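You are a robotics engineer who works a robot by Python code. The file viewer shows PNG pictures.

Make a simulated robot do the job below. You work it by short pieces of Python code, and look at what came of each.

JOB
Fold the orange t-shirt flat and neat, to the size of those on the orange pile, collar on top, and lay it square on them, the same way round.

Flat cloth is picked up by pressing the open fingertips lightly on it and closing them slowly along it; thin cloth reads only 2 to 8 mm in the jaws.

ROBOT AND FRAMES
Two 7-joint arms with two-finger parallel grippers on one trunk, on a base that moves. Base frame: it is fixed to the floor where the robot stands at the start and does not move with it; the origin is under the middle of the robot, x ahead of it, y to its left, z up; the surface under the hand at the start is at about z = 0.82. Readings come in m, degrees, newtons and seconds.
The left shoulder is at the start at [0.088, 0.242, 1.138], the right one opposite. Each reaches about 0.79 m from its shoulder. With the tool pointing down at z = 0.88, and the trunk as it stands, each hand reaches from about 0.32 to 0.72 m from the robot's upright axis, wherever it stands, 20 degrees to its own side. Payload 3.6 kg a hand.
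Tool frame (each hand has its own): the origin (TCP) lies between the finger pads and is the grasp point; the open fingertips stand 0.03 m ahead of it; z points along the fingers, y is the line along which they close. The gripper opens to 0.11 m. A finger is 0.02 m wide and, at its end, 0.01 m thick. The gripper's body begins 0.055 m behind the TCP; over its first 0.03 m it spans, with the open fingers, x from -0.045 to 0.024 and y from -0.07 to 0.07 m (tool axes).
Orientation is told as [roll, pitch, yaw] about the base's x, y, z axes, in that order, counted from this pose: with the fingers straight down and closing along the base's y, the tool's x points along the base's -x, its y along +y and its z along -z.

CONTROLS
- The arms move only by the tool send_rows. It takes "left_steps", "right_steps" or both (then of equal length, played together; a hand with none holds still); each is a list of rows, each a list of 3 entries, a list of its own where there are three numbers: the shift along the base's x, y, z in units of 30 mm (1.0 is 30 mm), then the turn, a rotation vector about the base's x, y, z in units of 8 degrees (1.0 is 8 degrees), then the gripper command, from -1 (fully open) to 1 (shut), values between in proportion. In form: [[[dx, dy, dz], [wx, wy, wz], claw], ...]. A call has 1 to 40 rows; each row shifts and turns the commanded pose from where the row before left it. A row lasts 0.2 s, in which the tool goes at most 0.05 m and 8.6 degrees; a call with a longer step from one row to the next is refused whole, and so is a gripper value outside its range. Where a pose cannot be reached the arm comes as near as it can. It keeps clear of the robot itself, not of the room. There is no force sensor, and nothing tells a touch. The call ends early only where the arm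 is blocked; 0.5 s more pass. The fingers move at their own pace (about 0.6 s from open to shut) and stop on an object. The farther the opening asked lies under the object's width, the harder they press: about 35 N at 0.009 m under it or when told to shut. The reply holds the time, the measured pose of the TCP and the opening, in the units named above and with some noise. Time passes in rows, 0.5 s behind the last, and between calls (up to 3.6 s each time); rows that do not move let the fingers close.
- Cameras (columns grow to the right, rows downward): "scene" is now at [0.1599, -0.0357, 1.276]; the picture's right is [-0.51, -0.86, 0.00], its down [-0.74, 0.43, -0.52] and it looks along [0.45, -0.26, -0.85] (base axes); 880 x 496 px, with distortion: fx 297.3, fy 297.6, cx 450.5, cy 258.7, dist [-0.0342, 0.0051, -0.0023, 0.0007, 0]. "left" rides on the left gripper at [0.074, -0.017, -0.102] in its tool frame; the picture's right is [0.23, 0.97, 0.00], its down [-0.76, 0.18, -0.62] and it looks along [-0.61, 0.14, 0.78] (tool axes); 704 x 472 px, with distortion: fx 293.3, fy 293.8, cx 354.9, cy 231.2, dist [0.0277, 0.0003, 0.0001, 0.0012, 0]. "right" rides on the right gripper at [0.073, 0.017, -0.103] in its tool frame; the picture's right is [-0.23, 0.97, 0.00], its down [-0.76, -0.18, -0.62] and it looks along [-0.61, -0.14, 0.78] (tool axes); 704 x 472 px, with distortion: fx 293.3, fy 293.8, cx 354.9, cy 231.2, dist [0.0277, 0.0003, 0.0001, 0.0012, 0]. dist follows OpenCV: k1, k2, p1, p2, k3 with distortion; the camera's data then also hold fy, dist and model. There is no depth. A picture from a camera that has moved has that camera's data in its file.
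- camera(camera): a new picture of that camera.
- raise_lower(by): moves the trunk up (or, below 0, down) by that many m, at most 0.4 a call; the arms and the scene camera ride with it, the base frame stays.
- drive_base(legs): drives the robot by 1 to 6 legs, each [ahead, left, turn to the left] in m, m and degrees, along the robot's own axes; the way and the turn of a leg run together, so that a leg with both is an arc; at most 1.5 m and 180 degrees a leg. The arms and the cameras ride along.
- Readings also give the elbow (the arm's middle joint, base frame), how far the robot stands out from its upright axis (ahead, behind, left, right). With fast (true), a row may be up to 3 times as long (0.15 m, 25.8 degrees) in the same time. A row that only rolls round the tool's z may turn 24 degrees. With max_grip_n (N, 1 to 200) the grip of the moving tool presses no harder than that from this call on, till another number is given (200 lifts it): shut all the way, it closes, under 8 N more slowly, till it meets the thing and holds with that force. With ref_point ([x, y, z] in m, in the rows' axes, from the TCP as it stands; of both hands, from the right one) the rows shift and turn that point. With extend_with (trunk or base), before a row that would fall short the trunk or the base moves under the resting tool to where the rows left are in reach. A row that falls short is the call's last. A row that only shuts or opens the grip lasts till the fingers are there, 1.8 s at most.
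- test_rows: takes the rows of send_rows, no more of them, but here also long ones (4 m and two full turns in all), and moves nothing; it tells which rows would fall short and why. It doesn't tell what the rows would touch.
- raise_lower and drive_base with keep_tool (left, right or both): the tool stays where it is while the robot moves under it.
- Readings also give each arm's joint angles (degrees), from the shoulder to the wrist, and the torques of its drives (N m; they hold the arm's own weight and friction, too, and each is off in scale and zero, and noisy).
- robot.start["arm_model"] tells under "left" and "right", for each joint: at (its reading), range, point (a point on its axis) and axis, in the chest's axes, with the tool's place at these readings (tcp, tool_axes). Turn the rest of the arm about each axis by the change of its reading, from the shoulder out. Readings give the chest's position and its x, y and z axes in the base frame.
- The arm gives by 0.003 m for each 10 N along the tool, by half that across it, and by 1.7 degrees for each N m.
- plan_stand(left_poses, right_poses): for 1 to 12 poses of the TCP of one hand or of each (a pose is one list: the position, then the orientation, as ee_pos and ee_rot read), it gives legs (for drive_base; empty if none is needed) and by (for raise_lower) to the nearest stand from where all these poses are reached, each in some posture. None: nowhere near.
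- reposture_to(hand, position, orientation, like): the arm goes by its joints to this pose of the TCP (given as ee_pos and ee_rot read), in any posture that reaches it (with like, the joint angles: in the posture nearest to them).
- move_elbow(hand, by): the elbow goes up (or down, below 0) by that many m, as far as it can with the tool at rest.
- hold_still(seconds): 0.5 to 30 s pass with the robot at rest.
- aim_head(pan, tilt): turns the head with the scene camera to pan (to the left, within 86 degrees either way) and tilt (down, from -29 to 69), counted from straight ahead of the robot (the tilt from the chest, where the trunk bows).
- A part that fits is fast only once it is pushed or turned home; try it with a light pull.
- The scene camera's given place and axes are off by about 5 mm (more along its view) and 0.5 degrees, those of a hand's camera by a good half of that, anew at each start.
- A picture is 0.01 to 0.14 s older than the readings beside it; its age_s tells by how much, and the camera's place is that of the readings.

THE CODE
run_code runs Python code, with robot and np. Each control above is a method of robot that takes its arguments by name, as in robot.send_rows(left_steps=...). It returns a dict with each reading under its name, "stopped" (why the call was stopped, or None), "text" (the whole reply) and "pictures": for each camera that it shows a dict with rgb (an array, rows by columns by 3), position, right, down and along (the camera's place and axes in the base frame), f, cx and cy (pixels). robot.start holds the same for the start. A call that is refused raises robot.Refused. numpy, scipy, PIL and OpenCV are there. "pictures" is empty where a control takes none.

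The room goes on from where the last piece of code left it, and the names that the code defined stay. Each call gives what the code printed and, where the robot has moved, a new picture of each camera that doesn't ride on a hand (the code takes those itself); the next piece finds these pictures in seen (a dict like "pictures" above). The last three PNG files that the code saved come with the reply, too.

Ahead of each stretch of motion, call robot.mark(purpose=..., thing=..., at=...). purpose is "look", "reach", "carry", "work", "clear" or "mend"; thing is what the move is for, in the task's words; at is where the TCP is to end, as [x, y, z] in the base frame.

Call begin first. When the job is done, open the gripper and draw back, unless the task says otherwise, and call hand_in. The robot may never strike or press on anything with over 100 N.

Request:
begin()

```text
The code runs in /workdir/runs/start0.
time: 0.0
left_ee_pos: [0.4726, 0.064, 1.1645]
left_ee_rot: [-0.1, -0.3, -0.1]
left_width: 0.11
left_joint angles: [135.8, 19.4, -97.3, 87.4, 162.0, -118.2, 107.4]
left_joint torques: [13.43, 2.51, 5.03, -1.84, -0.04, 0.34, 0.06]
left_elbow: [0.34, 0.318, 1.3079]
right_ee_pos: [0.3351, -0.241, 1.1388]
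right_ee_rot: [0.2, -0.4, -0.2]
right_width: 0.11
right_joint angles: [124.3, 59.5, -73.0, 129.3, -110.4, 140.5, -156.6]
right_joint torques: [10.17, -2.57, 5.36, -3.47, -0.03, 0.0, 0.06]
right_elbow: [0.2531, -0.4959, 1.218]
trunk travel left (down, up): [-0.255, 0.508]
robot x, y, heading: [0.0007, -0.0026, -0.2]
stands out: [0.53, 0.27, 0.38, 0.56]
chest position: [0.0695, -0.0002, 1.1415]
chest axes: [[0.9815, 0.0, -0.1916], [0.0, 1.0, 0.0001], [0.1916, -0.0001, 0.9815]]
head pan, tilt: [-30.4, 58.4]
at 0 s; pictures: scene
```

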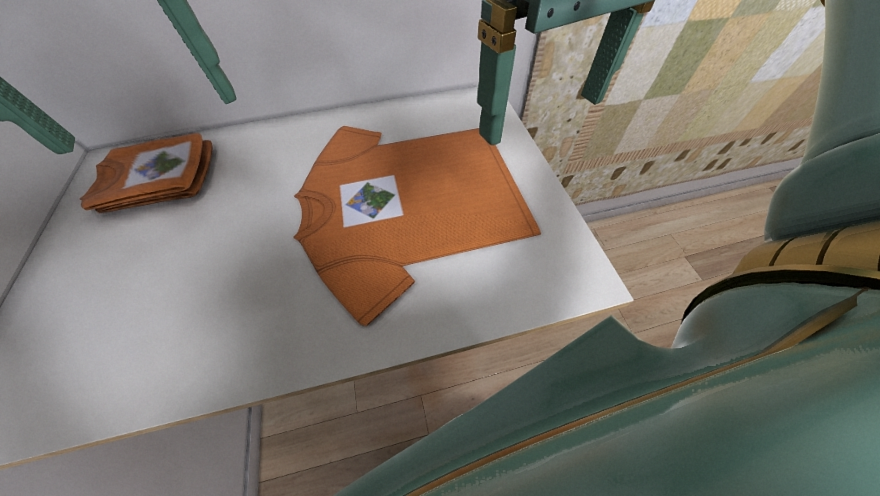

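```python
import cv2, json
from PIL import Image
print({k:(v if k not in('pictures','arm_model') else None) for k,v in robot.start.items()})
P0={}
for c in ['scene','left','right']:
    r=robot.camera(camera=c)
    p=r['pictures'][c]; P0[c]=p
    print(c,{k:v for k,v in p.items() if k!='rgb'})
Image.fromarray(P0['scene']['rgb']).resize((1760,992),Image.LANCZOS).save('s0.png')
Image.fromarray(P0['left']['rgb']).resize((1408,944),Image.LANCZOS).save('l0.png')
Image.fromarray(P0['right']['rgb']).resize((1408,944),Image.LANCZOS).save('r0.png')
```

```text
{'stopped': None, 'text': 'time: 0.0\nleft_ee_pos: [0.4726, 0.064, 1.1645]\nleft_ee_rot: [-0.1, -0.3, -0.1]\nleft_width: 0.11\nleft_joint angles: [135.8, 19.4, -97.3, 87.4, 162.0, -118.2, 107.4]\nleft_joint torques: [13.43, 2.51, 5.03, -1.84, -0.04, 0.34, 0.06]\nleft_elbow: [0.34, 0.318, 1.3079]\nright_ee_pos: [0.3351, -0.241, 1.1388]\nright_ee_rot: [0.2, -0.4, -0.2]\nright_width: 0.11\nright_joint angles: [124.3, 59.5, -73.0, 129.3, -110.4, 140.5, -156.6]\nright_joint torques: [10.17, -2.57, 5.36, -3.47, -0.03, 0.0, 0.06]\nright_elbow: [0.2531, -0.4959, 1.218]\ntrunk travel left (down, up): [-0.255, 0.508]\nrobot x, y, heading: [0.0007, -0.0026, -0.2]\nstands out: [0.53, 0.27, 0.38, 0.56]\nchest position: [0.0695, -0.0002, 1.1415]\nchest axes: [[0.9815, 0.0, -0.1916], [0.0, 1.0, 0.0001], [0.1916, -0.0001, 0.9815]]\nhead pan, tilt: [-30.4, 58.4]', 'time': 0.0, 'left_ee_pos': [0.4726, 0.064, 1.1645], 'left_ee_rot': [-0.1, -0.3, -0.1], 'left_width': 0.11, 'left_joint angles': [135.8, 19.4, -97.3, 87.4, 162.0, -118.2, 107.4], 'left_joint torques': [13.43, 2.51, 5.03, -1.84, -0.04, 0.34, 0.06], 'left_elbow': [0.34, 0.318, 1.3079], 'right_ee_pos': [0.3351, -0.241, 1.1388], 'right_ee_rot': [0.2, -0.4, -0.2], 'right_width': 0.11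, 'right_joint angles': [124.3, 59.5, -73.0, 129.3, -110.4, 140.5, -156.6], 'right_joint torques': [10.17, -2.57, 5.36, -3.47, -0.03, 0.0, 0.06], 'right_elbow': [0.2531, -0.4959, 1.218], 'trunk travel left (down, up)': [-0.255, 0.508], 'robot x, y, heading': [0.0007, -0.0026, -0.2], 'stands out': [0.53, 0.27, 0.38, 0.56], 'chest position': [0.0695, -0.0002, 1.1415], 'chest axes': [[0.9815, 0.0, -0.1916], [0.0, 1.0, 0.0001], [0.1916, -0.0001, 0.9815]], 'head pan, tilt': [-30.4, 58.4], 'pictures': None, 'arm_model': None}
scene {'position': array([ 0.1599, -0.0357,  1.276 ]), 'right': array([-5.056e-01, -8.628e-01,  2.000e-04]), 'down': array([-0.7355,  0.4309, -0.5229]), 'along': array([ 0.451 , -0.2645, -0.8524]), 'f': 297.3, 'cx': 450.5, 'cy': 258.7, 'fy': 297.6, 'dist': array([-0.0342,  0.0051, -0.0023,  0.0007,  0.    ]), 'model': 'radial', 'age_s': 0.042}
left {'position': array([0.3988, 0.0487, 1.2657]), 'right': array([-0.2249,  0.9744, -0.0023]), 'down': array([0.759 , 0.1766, 0.6267]), 'along': array([ 0.611 ,  0.1391, -0.7793]), 'f': 293.3, 'cx': 354.9, 'cy': 231.2, 'fy': 293.8, 'dist': array([0.0277, 0.0003, 0.0001, 0.0012, 0.    ]), 'model': 'radial', 'age_s': 0.033}
right {'position': array([ 0.2603, -0.2247,  1.2406]), 'right': array([0.2302, 0.9731, 0.0053]), 'down': array([ 0.7574, -0.1827,  0.6268]), 'along': array([ 0.6109, -0.1403, -0.7792]), 'f': 293.3, 'cx': 354.9, 'cy': 231.2, 'fy': 293.8, 'dist': array([0.0277, 0.0003, 0.0001, 0.0012, 0.    ]), 'model': 'radial', 'age_s': 0.052}
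at 0 s; pictures: s0.png, l0.png, r0.png
```

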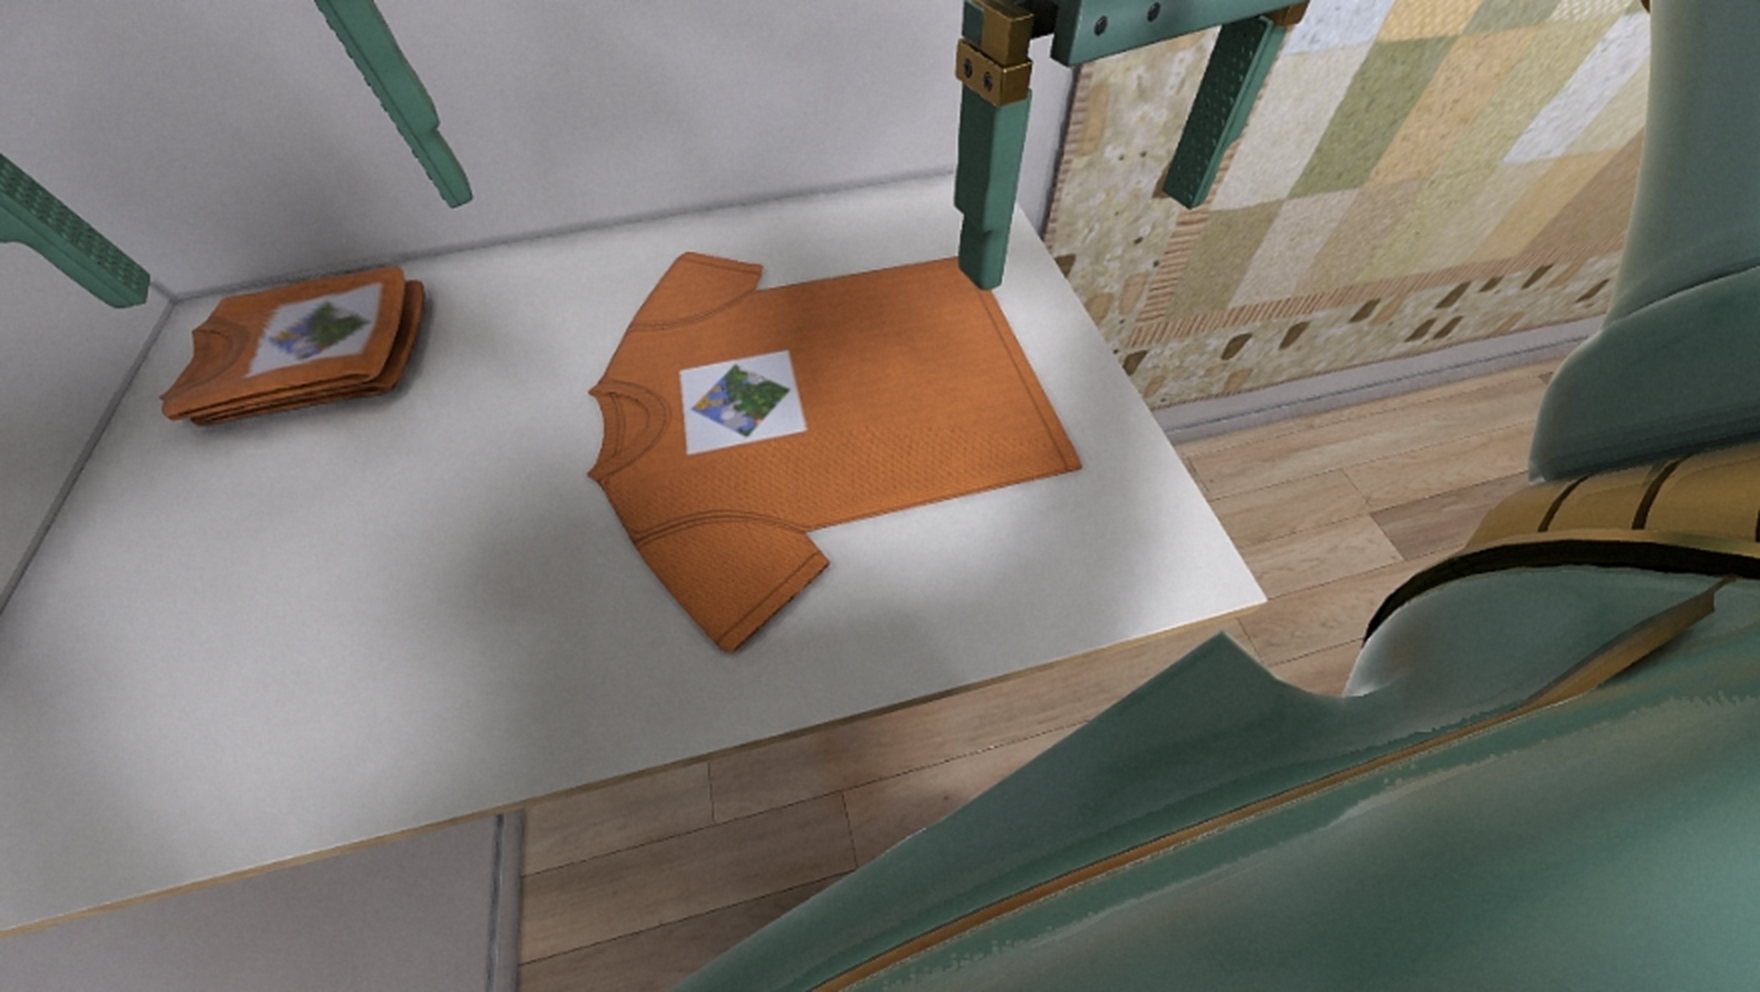

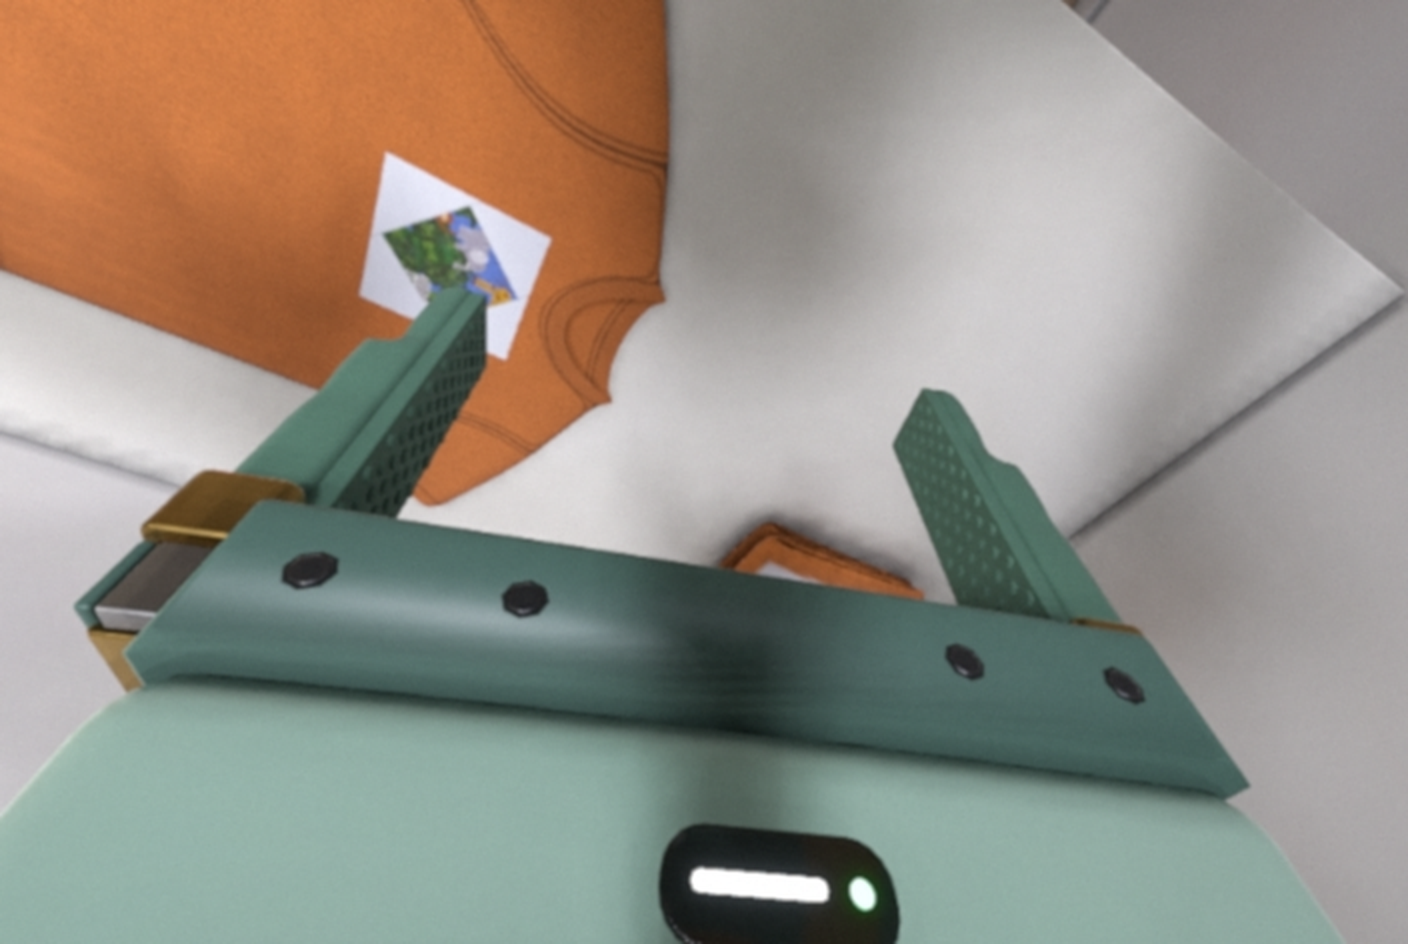

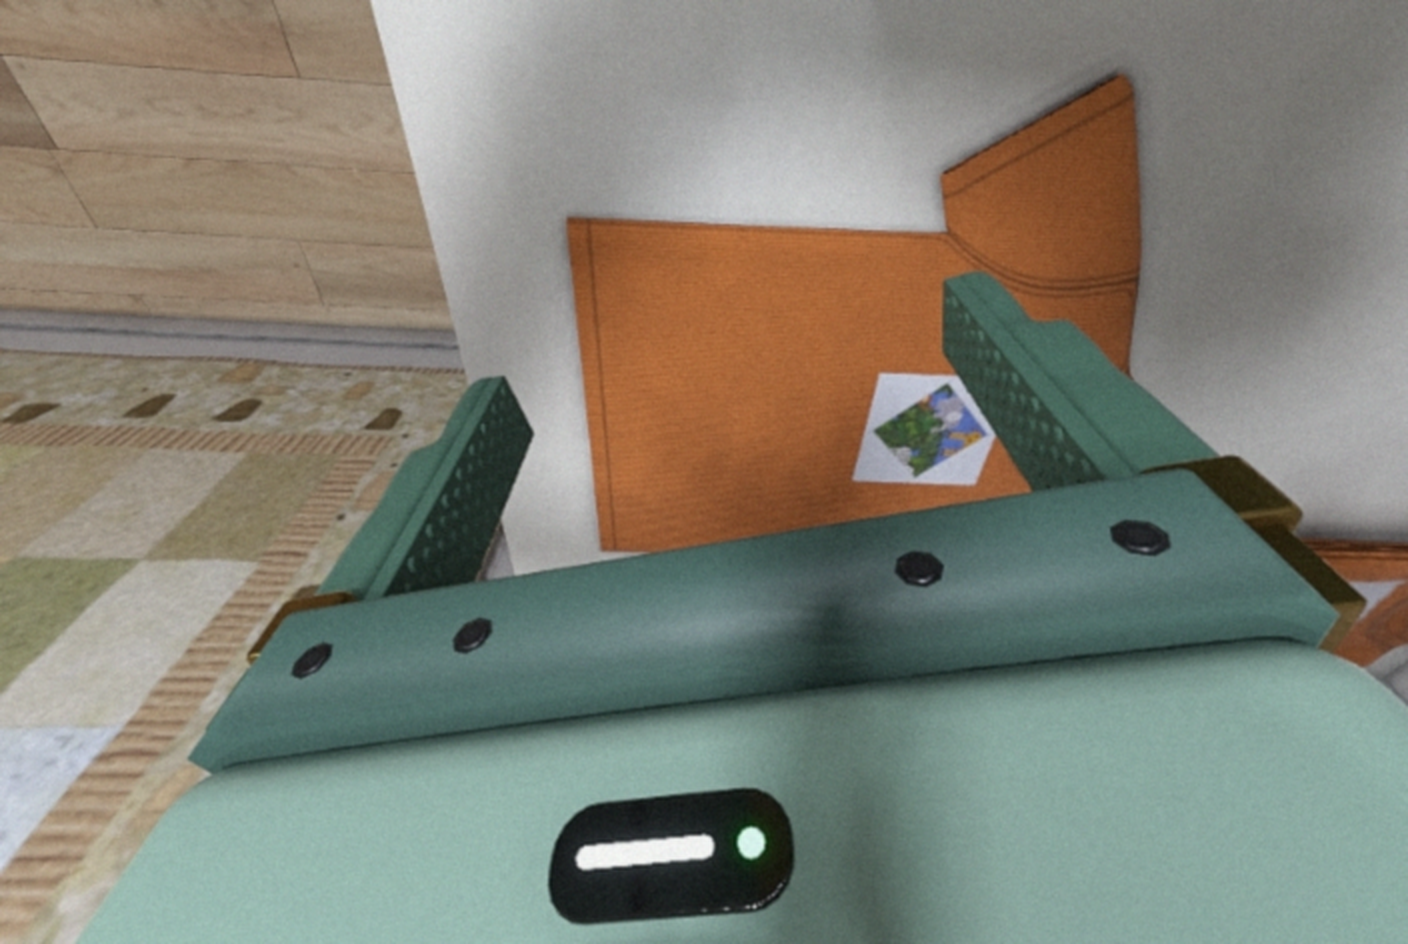

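```python
def Kd(p):
    return np.array([[p['f'],0,p['cx']],[0,p.get('fy',p['f']),p['cy']],[0,0,1]]), np.array(p.get('dist',np.zeros(5)),float)
def Rm(p):
    R=np.array([p['right'],p['down'],p['along']],float)
    U,_,Vt=np.linalg.svd(R); return U@Vt
def ray(p,uv):
    K,d=Kd(p)
    n=cv2.undistortPointsIter(np.array([[uv]],float),K,d,None,None,(3,50,1e-9))[0,0]
    v=Rm(p).T@np.array([n[0],n[1],1.]); return v/np.linalg.norm(v)
def bp(p,uv,z):
    v=ray(p,uv); o=np.array(p['position']); return o+v*(z-o[2])/v[2]
def proj(p,X):
    X=np.atleast_2d(np.array(X,float)); K,d=Kd(p)
    c=(X-np.array(p['position']))@Rm(p).T
    x=c[:,0]/c[:,2]; y=c[:,1]/c[:,2]; r2=x*x+y*y
    k1,k2,p1,p2,k3=d
    s=1+k1*r2+k2*r2**2+k3*r2**3
    xd=x*s+2*p1*x*y+p2*(r2+2*x*x); yd=y*s+p1*(r2+2*y*y)+2*p2*x*y
    uv=np.stack([K[0,0]*xd+K[0,2],K[1,1]*yd+K[1,2]],1)
    uv[(c[:,2]<=0.01)|(r2>5)]=-1e4
    return uv
def tri(obs):
    A=np.zeros((3,3));b=np.zeros(3)
    for p,uv in obs:
        v=ray(p,uv);M=np.eye(3)-np.outer(v,v);A+=M;b+=M@np.array(p['position'])
    X=np.linalg.solve(A,b)
    return X,[np.round(np.linalg.norm(np.cross(X-p['position'],ray(p,uv))),4) for p,uv in obs]
def ortho(p,z,xr=(0.1,1.0),yr=(-0.6,0.7),res=0.001,grid=0.1):
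    xs=np.arange(xr[1],xr[0],-res); ys=np.arange(yr[1],yr[0],-res)
    X,Y=np.meshgrid(xs,ys,indexing='ij')
    uv=proj(p,np.stack([X.ravel(),Y.ravel(),np.full(X.size,z)],1)).astype(np.float32)
    im=cv2.remap(p['rgb'],uv[:,0].reshape(X.shape),uv[:,1].reshape(X.shape),cv2.INTER_CUBIC)
    im=np.ascontiguousarray(im)
    if grid:
        ov=im.copy()
        for x in np.arange(np.ceil(xr[0]/grid)*grid,xr[1]+1e-9,grid):
            r=int(round((xr[1]-x)/res)); cv2.line(ov,(0,r),(im.shape[1],r),(0,0,255),1); cv2.putText(im,'%.2f'%x,(2,r-2),0,0.45,(0,0,255),1);cv2.putText(ov,'%.2f'%x,(2,r-2),0,0.45,(0,0,255),1)
        for y in np.arange(np.ceil(yr[0]/grid)*grid,yr[1]+1e-9,grid):
            c=int(round((yr[1]-y)/res)); cv2.line(ov,(c,0),(c,im.shape[0]),(0,0,255),1); cv2.putText(im,'%.2f'%y,(c+2,12),0,0.45,(0,0,255),1);cv2.putText(ov,'%.2f'%y,(c+2,12),0,0.45,(0,0,255),1)
        im=cv2.addWeighted(im,0.7,ov,0.3,0)
    return im
def save(im,n): Image.fromarray(im).save(n)
h=lambda u,v:((u+.5)/2-.5,(v+.5)/2-.5)
S,L,R=P0['scene'],P0['left'],P0['right']
pts={'print near-collar':[(S,h(688,454)),(L,h(551,239))],
'print near-hem':[(S,h(806,430)),(L,h(386,152)),(R,h(880,373))],
'print far-hem':[(S,h(789,350)),(L,h(359,294)),(R,h(853,480))],
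'print far-collar':[(S,h(680,370)),(L,h(506,360)),(R,h(976,485))],
'hem near':[(S,h(1082,468)),(R,h(567,218))],
'sleeve near a':[(S,h(729,654)),(R,h(1125,73))],
'sleeve near b':[(S,h(830,564)),(R,h(942,176))],
'collar near':[(S,h(587,474)),(L,h(665,300))],
'collar far':[(S,h(588,392)),(L,h(611,402))]}
for k,o in pts.items():
    X,e=tri(o); print(k,X.round(4),e)
save(ortho(S,0.82),'os.png');save(ortho(L,0.82),'ol.png');save(ortho(R,0.82),'or.png')
```

```text
print near-collar [ 0.567  -0.0352  0.821 ] [np.float64(0.0002), np.float64(0.0002)]
print near-hem [ 0.5322 -0.1451  0.8236] [np.float64(0.0017), np.float64(0.0017), np.float64(0.0031)]
print far-hem [ 0.64   -0.1761  0.826 ] [np.float64(0.0019), np.float64(0.0016), np.float64(0.003)]
print far-collar [ 0.6727 -0.0651  0.8257] [np.float64(0.0012), np.float64(0.0016), np.float64(0.0026)]
hem near [ 0.3541 -0.3412  0.8376] [np.float64(0.0004), np.float64(0.0004)]
sleeve near a [0.3596 0.0046 0.8226] [np.float64(0.0003), np.float64(0.0003)]
sleeve near b [ 0.3884 -0.0995  0.8277] [np.float64(0.0001), np.float64(0.0001)]
collar near [0.5942 0.0562 0.8204] [np.float64(0.0004), np.float64(0.0004)]
collar far [0.6981 0.0267 0.822 ] [np.float64(0.0013), np.float64(0.0013)]
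at 0 s; pictures: os.png, ol.png, or.png
```

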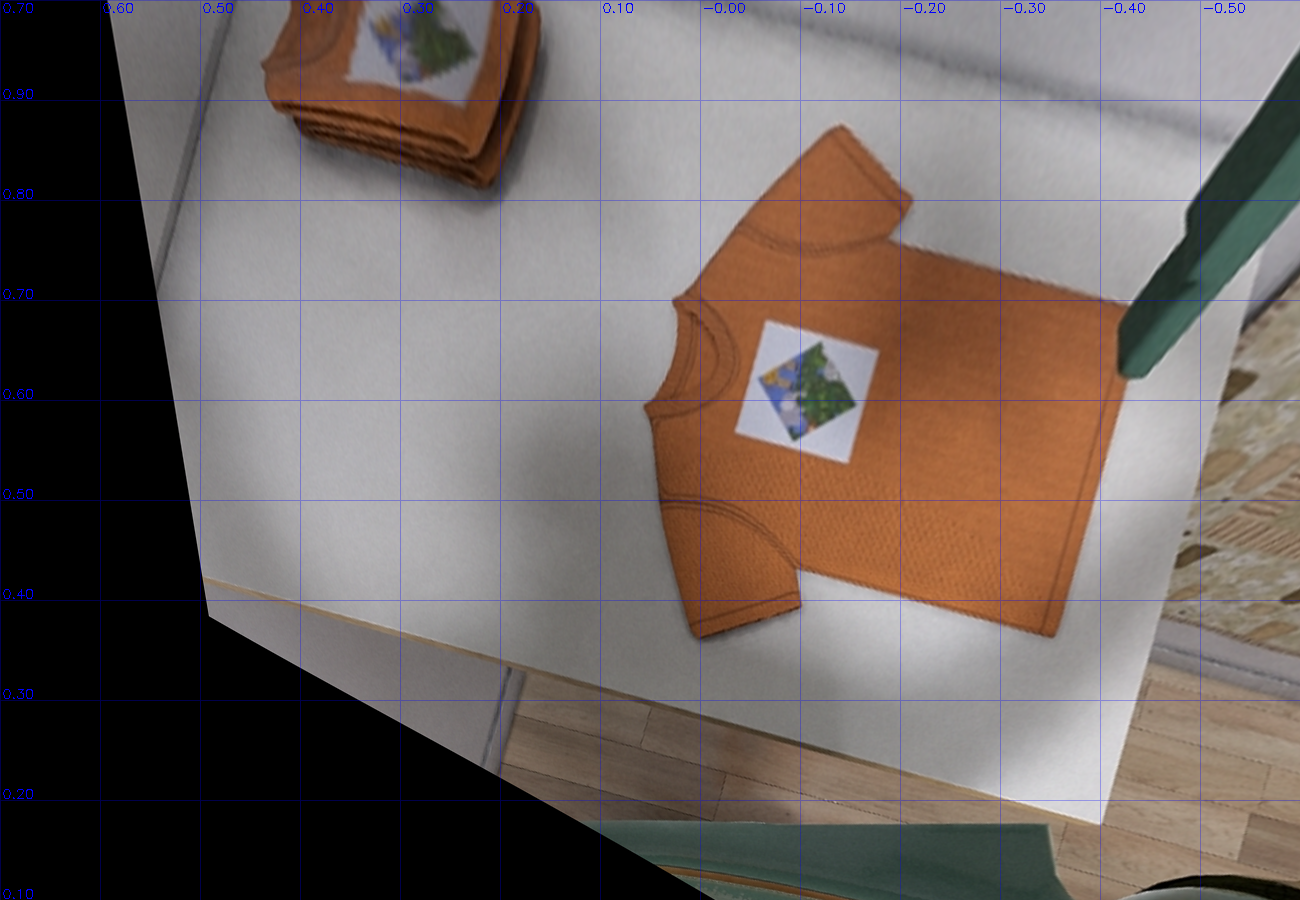

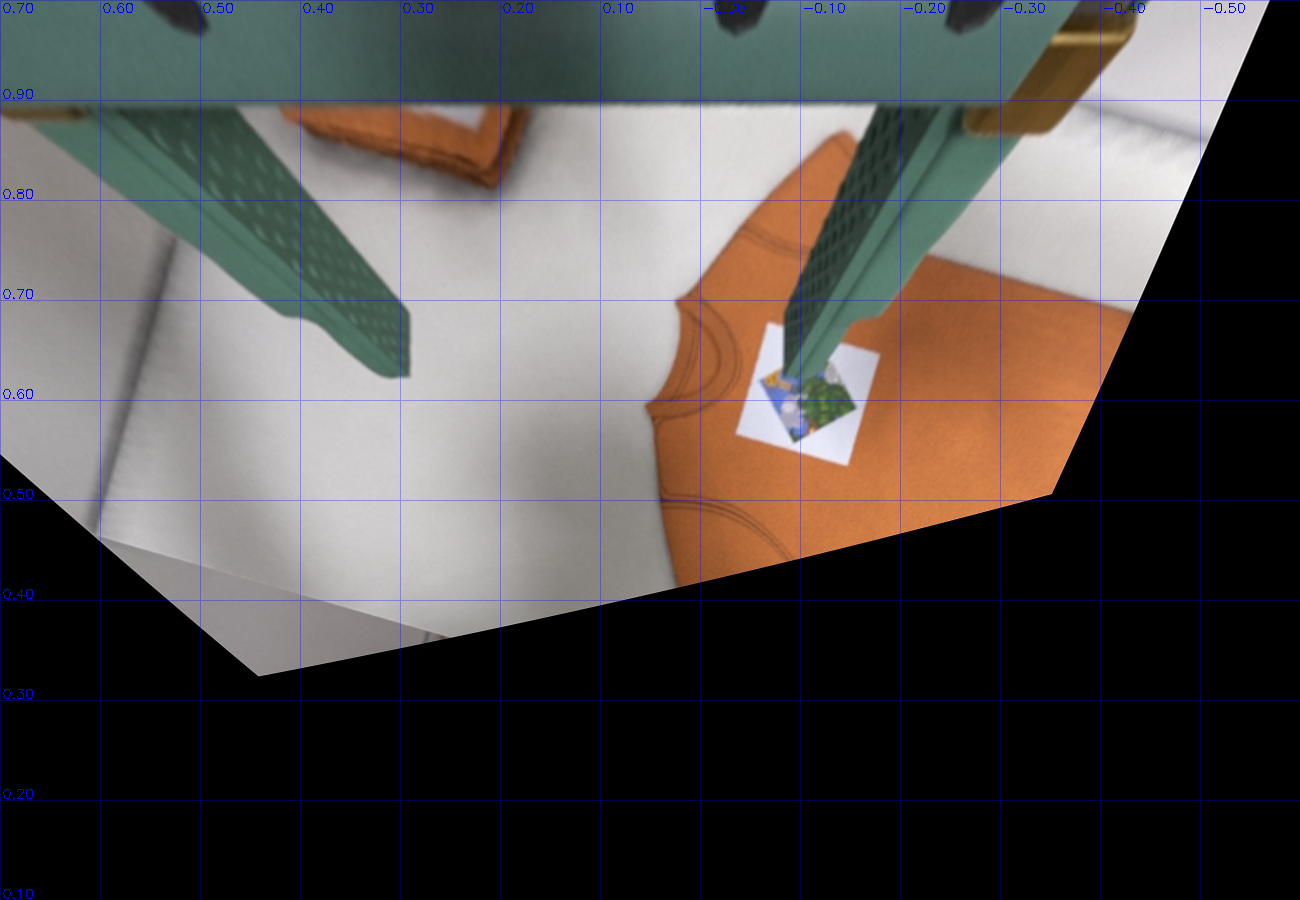

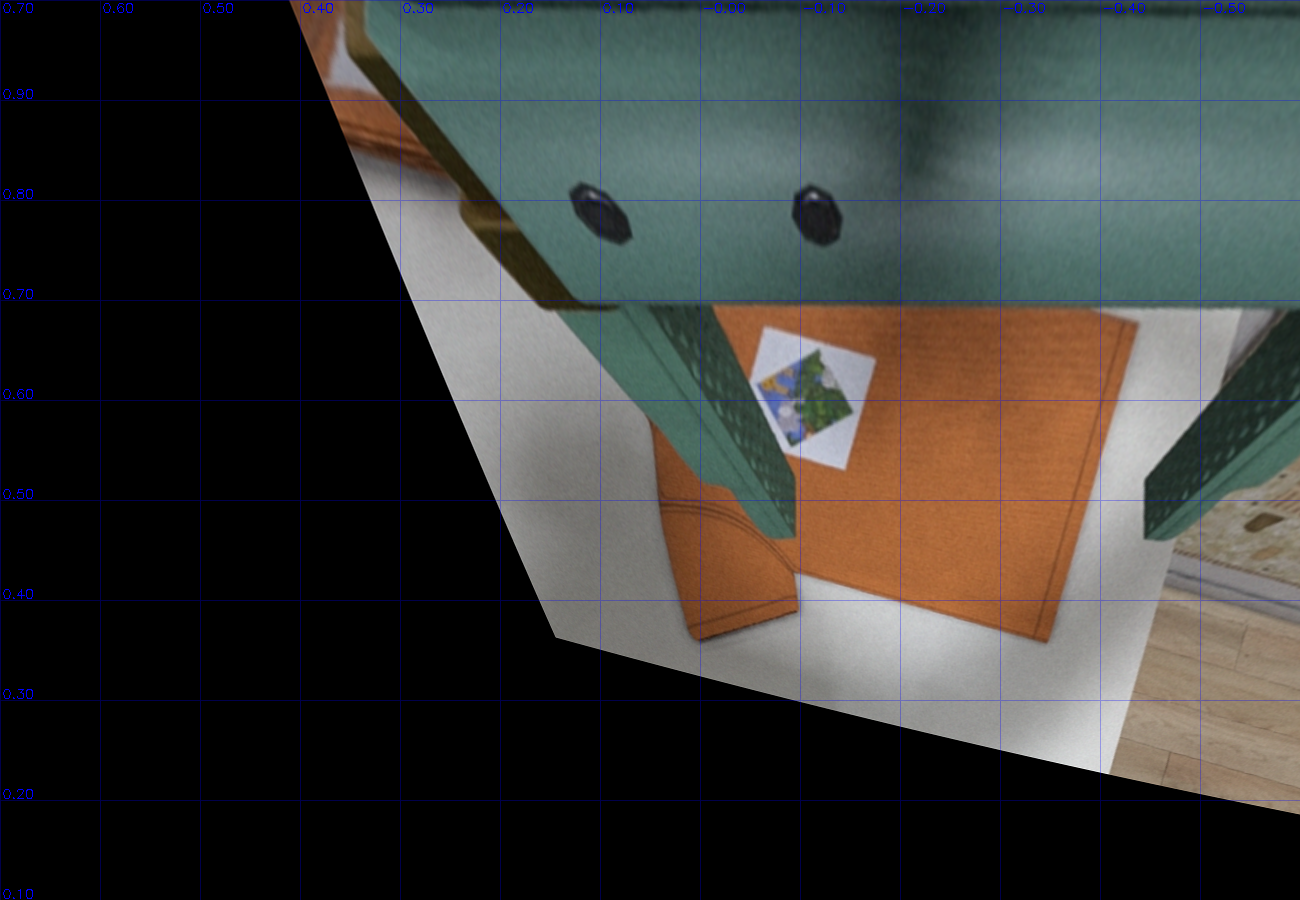

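```python
robot.mark(purpose="look",thing="orange pile",at=[0.4726,0.064,1.1645])
r=robot.aim_head(pan=10,tilt=40)
print(r['text'])
S1=robot.camera(camera='scene')['pictures']['scene']
print({k:v for k,v in S1.items() if k!='rgb'})
def crop(p,x0,y0,x1,y1,s,n):
    Image.fromarray(p['rgb'][y0:y1,x0:x1]).resize(((x1-x0)*s,(y1-y0)*s),Image.BICUBIC).save(n)
crop(S,60,110,240,230,8,'c0.png')
Image.fromarray(S1['rgb']).resize((1760,992),Image.LANCZOS).save('s1.png')
print(json.dumps(robot.start['arm_model'],default=lambda o:np.array(o).tolist()))
```

```text
time: 1.5
left_ee_pos: [0.4729, 0.064, 1.1646]
left_ee_rot: [-0.1, -0.3, -0.1]
left_width: 0.11
left_joint angles: [135.8, 19.4, -97.3, 87.3, 162.1, -118.3, 107.3]
left_joint torques: [13.34, 2.68, 5.06, -1.97, -0.05, 0.35, 0.06]
left_elbow: [0.34, 0.318, 1.3079]
right_ee_pos: [0.3351, -0.2406, 1.1392]
right_ee_rot: [0.2, -0.3, -0.2]
right_width: 0.11
right_joint angles: [124.3, 59.4, -73.0, 129.2, -110.4, 140.5, -156.5]
right_joint torques: [10.2, -2.58, 5.39, -3.48, -0.03, -0.03, 0.03]
right_elbow: [0.2531, -0.4959, 1.218]
trunk travel left (down, up): [-0.255, 0.508]
robot x, y, heading: [0.0007, -0.0026, -0.2]
stands out: [0.53, 0.27, 0.38, 0.56]
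chest position: [0.0695, -0.0002, 1.1415]
chest axes: [[0.9815, 0.0, -0.1916], [0.0, 1.0, 0.0001], [0.1916, -0.0001, 0.9815]]
head pan, tilt: [9.9, 39.9]
{'position': array([0.1858, 0.015 , 1.3017]), 'right': array([ 1.724e-01, -9.850e-01, -2.000e-04]), 'down': array([-0.6328, -0.1106, -0.7664]), 'along': array([ 0.7549,  0.1323, -0.6424]), 'f': 297.3, 'cx': 450.5, 'cy': 258.7, 'fy': 297.6, 'dist': array([-0.0342,  0.0051, -0.0023,  0.0007,  0.    ]), 'model': 'radial', 'age_s': 0.04}
{"left": {"at": [135.8, 19.44, -97.29, 87.42, 162.05, -118.2, 107.37], "range": [[-66.0, 170.0], [-23.0, 147.0], [-147.0, 147.0], [2.0, 144.0], [-164.0, 164.0], [-164.0, 164.0], [-172.0, 172.0]], "point": [[0.0193, 0.1738, 0.0002], [0.0193, 0.2418, 0.0001], [0.0808, 0.273, 0.0635], [0.2337, 0.3184, 0.2155], [0.2847, 0.2446, 0.2515], [0.3533, 0.0645, 0.2865], [0.3642, 0.0644, 0.2326]], "axis": [[0.0, -1.0, 0.0001], [-0.7173, 0.0001, 0.6967], [-0.657, -0.3328, -0.6764], [0.6821, 0.1195, -0.7214], [-0.3502, 0.9194, -0.1788], [-0.9084, 0.2614, 0.3263], [-0.198, 0.0019, 0.9802]], "slides": [false, false, false, false, false, false, false], "tcp": [0.3909, 0.0641, 0.1003], "tool_axes": [[-0.9802, 0.0024, -0.198], [0.0027, 1.0, -0.0014], [0.198, -0.0019, -0.9802]]}, "right": {"at": [124.27, 59.49, -73.0, 129.26, -110.39, 140.47, -156.59], "range": [[-66.0, 170.0], [-23.0, 147.0], [-147.0, 147.0], [2.0, 144.0], [-164.0, 164.0], [-164.0, 164.0], [-172.0, 172.0]], "point": [[0.0193, -0.1736, 0.0002], [0.0193, -0.2416, 0.0002], [0.0586, -0.3222, 0.027], [0.1652, -0.4962, 0.1101], [0.1965, -0.4218, 0.1633], [0.2228, -0.2414, 0.2348], [0.2337, -0.2412, 0.1809]], "axis": [[0.0, -1.0, 0.0001], [0.5636, -0.0001, -0.826], [0.4194, -0.8615, 0.2863], [-0.7471, -0.1484, 0.648], [0.1339, 0.9212, 0.3654], [-0.236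, 0.7975, -0.5552], [0.1986, 0.0036, -0.9801]], "slides": [false, false, false, false, false, false, false], "tcp": [0.2605, -0.2407, 0.0486], "tool_axes": [[-0.9801, 0.0031, -0.1986], [0.0024, 1.0, 0.0042], [0.1986, 0.0036, -0.9801]]}}
at 1 s; pictures: scene, c0.png, s1.png
```

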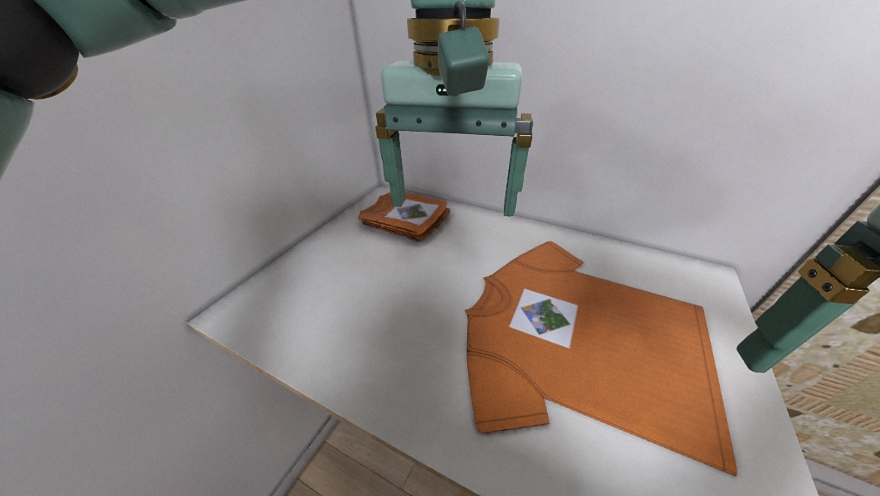

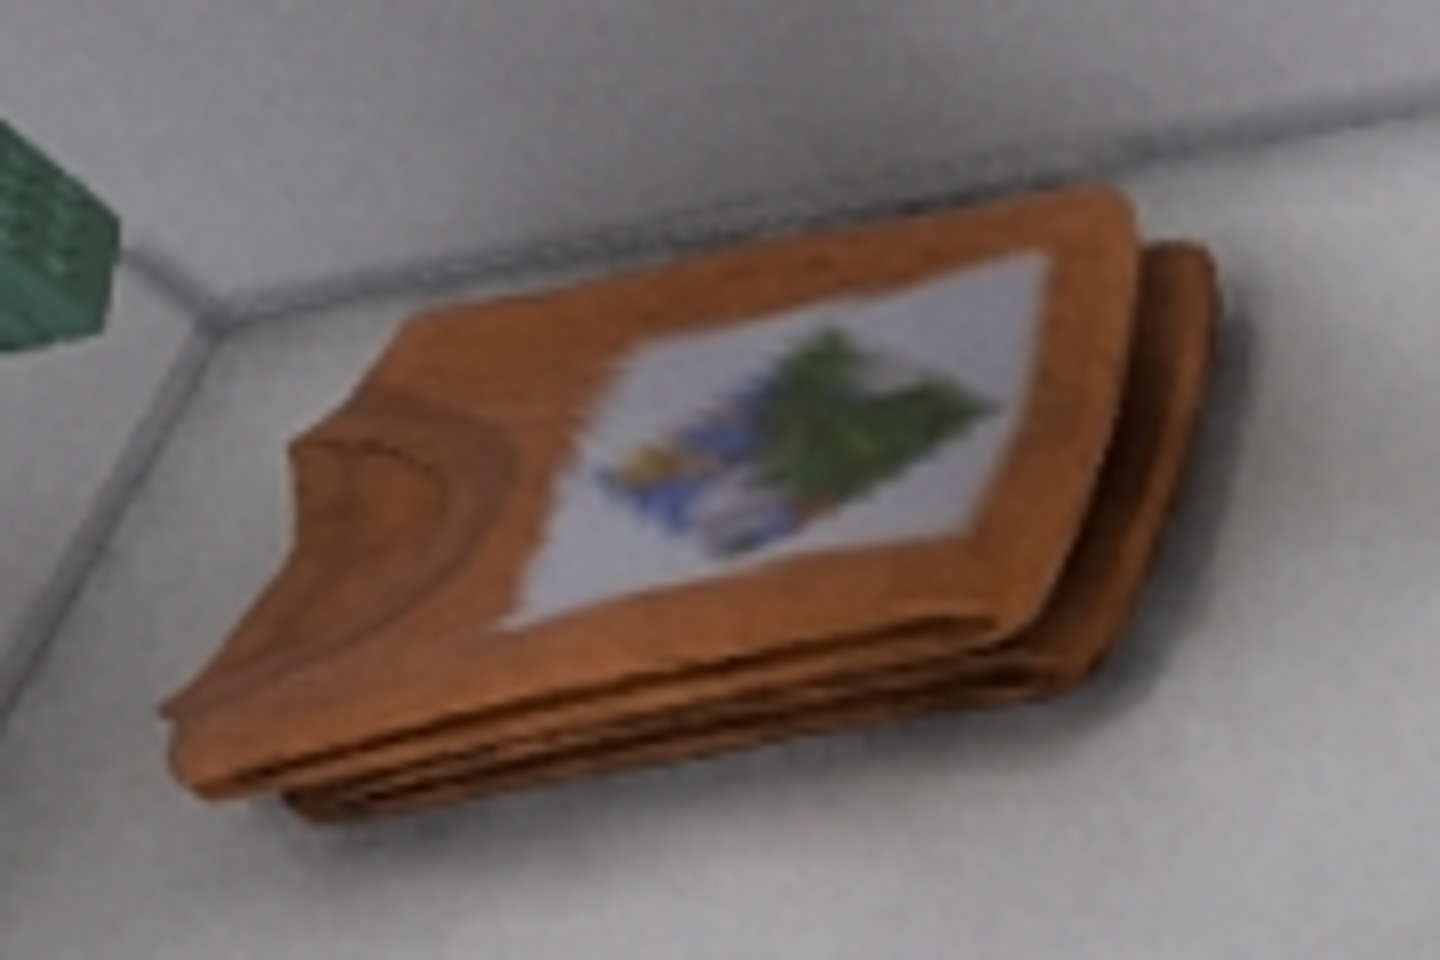

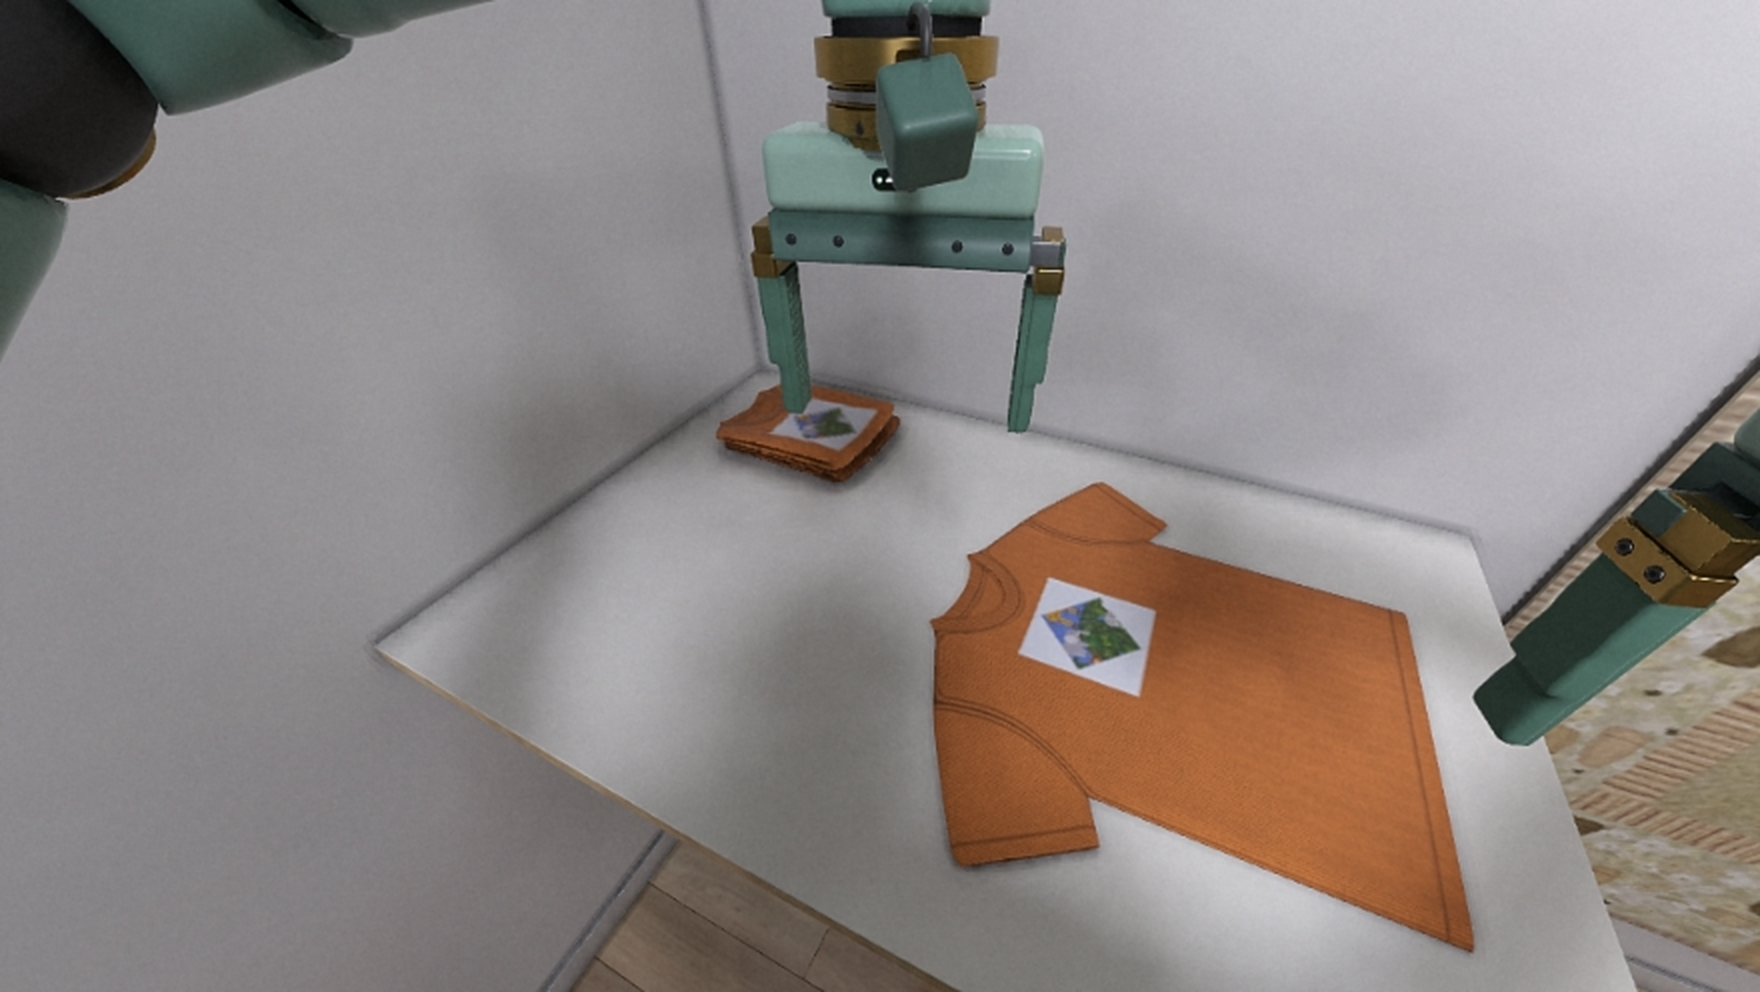

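```python
TH=np.radians(-15.4)
U=np.array([np.cos(TH),np.sin(TH),0]);V=np.array([-np.sin(TH),np.cos(TH),0]);Z=np.array([0,0,1.])
def T2B(u,v,z): return u*U+v*V+z*Z
def B2T(X): X=np.array(X,float); return np.array([X@U,X@V,X[2]])
def orthoT(p,z,ur=(0.2,1.05),vr=(-0.4,0.8),res=0.001,grid=0.1):
    xs=np.arange(ur[1],ur[0],-res); ys=np.arange(vr[1],vr[0],-res)
    X,Y=np.meshgrid(xs,ys,indexing='ij')
    Pw=X.ravel()[:,None]*U+Y.ravel()[:,None]*V+z*Z
    uv=proj(p,Pw).astype(np.float32)
    im=np.ascontiguousarray(cv2.remap(p['rgb'],uv[:,0].reshape(X.shape),uv[:,1].reshape(X.shape),cv2.INTER_CUBIC))
    if grid:
        ov=im.copy()
        for x in np.arange(np.ceil(ur[0]/grid)*grid,ur[1]+1e-9,grid):
            r=int(round((ur[1]-x)/res)); cv2.line(ov,(0,r),(im.shape[1],r),(0,0,255),1)
            for I in(im,ov): cv2.putText(I,'%.2f'%x,(2,r-2),0,0.45,(0,0,255),1)
        for y in np.arange(np.ceil(vr[0]/grid)*grid,vr[1]+1e-9,grid):
            c=int(round((vr[1]-y)/res)); cv2.line(ov,(c,0),(c,im.shape[0]),(0,0,255),1)
            for I in(im,ov): cv2.putText(I,'%.2f'%y,(c+2,12),0,0.45,(0,0,255),1)
        im=cv2.addWeighted(im,0.7,ov,0.3,0)
    return im
save(orthoT(S1,0.822),'os.png')
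c8=lambda u,v:(60+(u+.5)/8-.5,110+(v+.5)/8-.5)
for z in (0.84,0.85,0.855,0.86,0.87):
    q=[B2T(bp(S,c8(*a),z)) for a in [(495,630),(975,535),(1050,250),(625,350)]]
    print(z,[np.round(np.linalg.norm(q[i]-q[(i+1)%4]),4) for i in range(4)], np.round(q,3).tolist())
q=[B2T(bp(S,h(*a),0.822)) for a in [(688,454),(806,430),(789,350),(680,370)]]
print([np.round(np.linalg.norm(q[i]-q[(i+1)%4]),4) for i in range(4)], np.round(q,3).tolist())
save(np.hstack([orthoT(S,0.858,(0.68,1.0),(0.34,0.72),0.0005,0.05),orthoT(S1,0.858,(0.68,1.0),(0.34,0.72),0.0005,0.05)]),'op.png')
crop(S1,345,180,465,250,12,'c0.png')
```

```text
0.84 [np.float64(0.1206), np.float64(0.1241), np.float64(0.1156), np.float64(0.1139)] [[0.766, 0.563, 0.84], [0.768, 0.443, 0.84], [0.892, 0.446, 0.84], [0.88, 0.561, 0.84]]
0.85 [np.float64(0.1178), np.float64(0.1212), np.float64(0.1129), np.float64(0.1112)] [[0.752, 0.55, 0.85], [0.755, 0.433, 0.85], [0.876, 0.436, 0.85], [0.863, 0.549, 0.85]]
0.855 [np.float64(0.1164), np.float64(0.1198), np.float64(0.1116), np.float64(0.1099)] [[0.745, 0.544, 0.855], [0.748, 0.428, 0.855], [0.867, 0.431, 0.855], [0.855, 0.542, 0.855]]
0.86 [np.float64(0.115), np.float64(0.1184), np.float64(0.1103), np.float64(0.1086)] [[0.738, 0.538, 0.86], [0.741, 0.423, 0.86], [0.859, 0.426, 0.86], [0.847, 0.536, 0.86]]
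0.87 [np.float64(0.1123), np.float64(0.1155), np.float64(0.1076), np.float64(0.106)] [[0.724, 0.525, 0.87], [0.727, 0.413, 0.87], [0.842, 0.416, 0.87], [0.83, 0.523, 0.87]]
[np.float64(0.1154), np.float64(0.1156), np.float64(0.1173), np.float64(0.1161)] [[0.555, 0.116, 0.822], [0.555, 0.001, 0.822], [0.671, -0.001, 0.822], [0.671, 0.116, 0.822]]
at 1 s; pictures: os.png, op.png, c0.png
```

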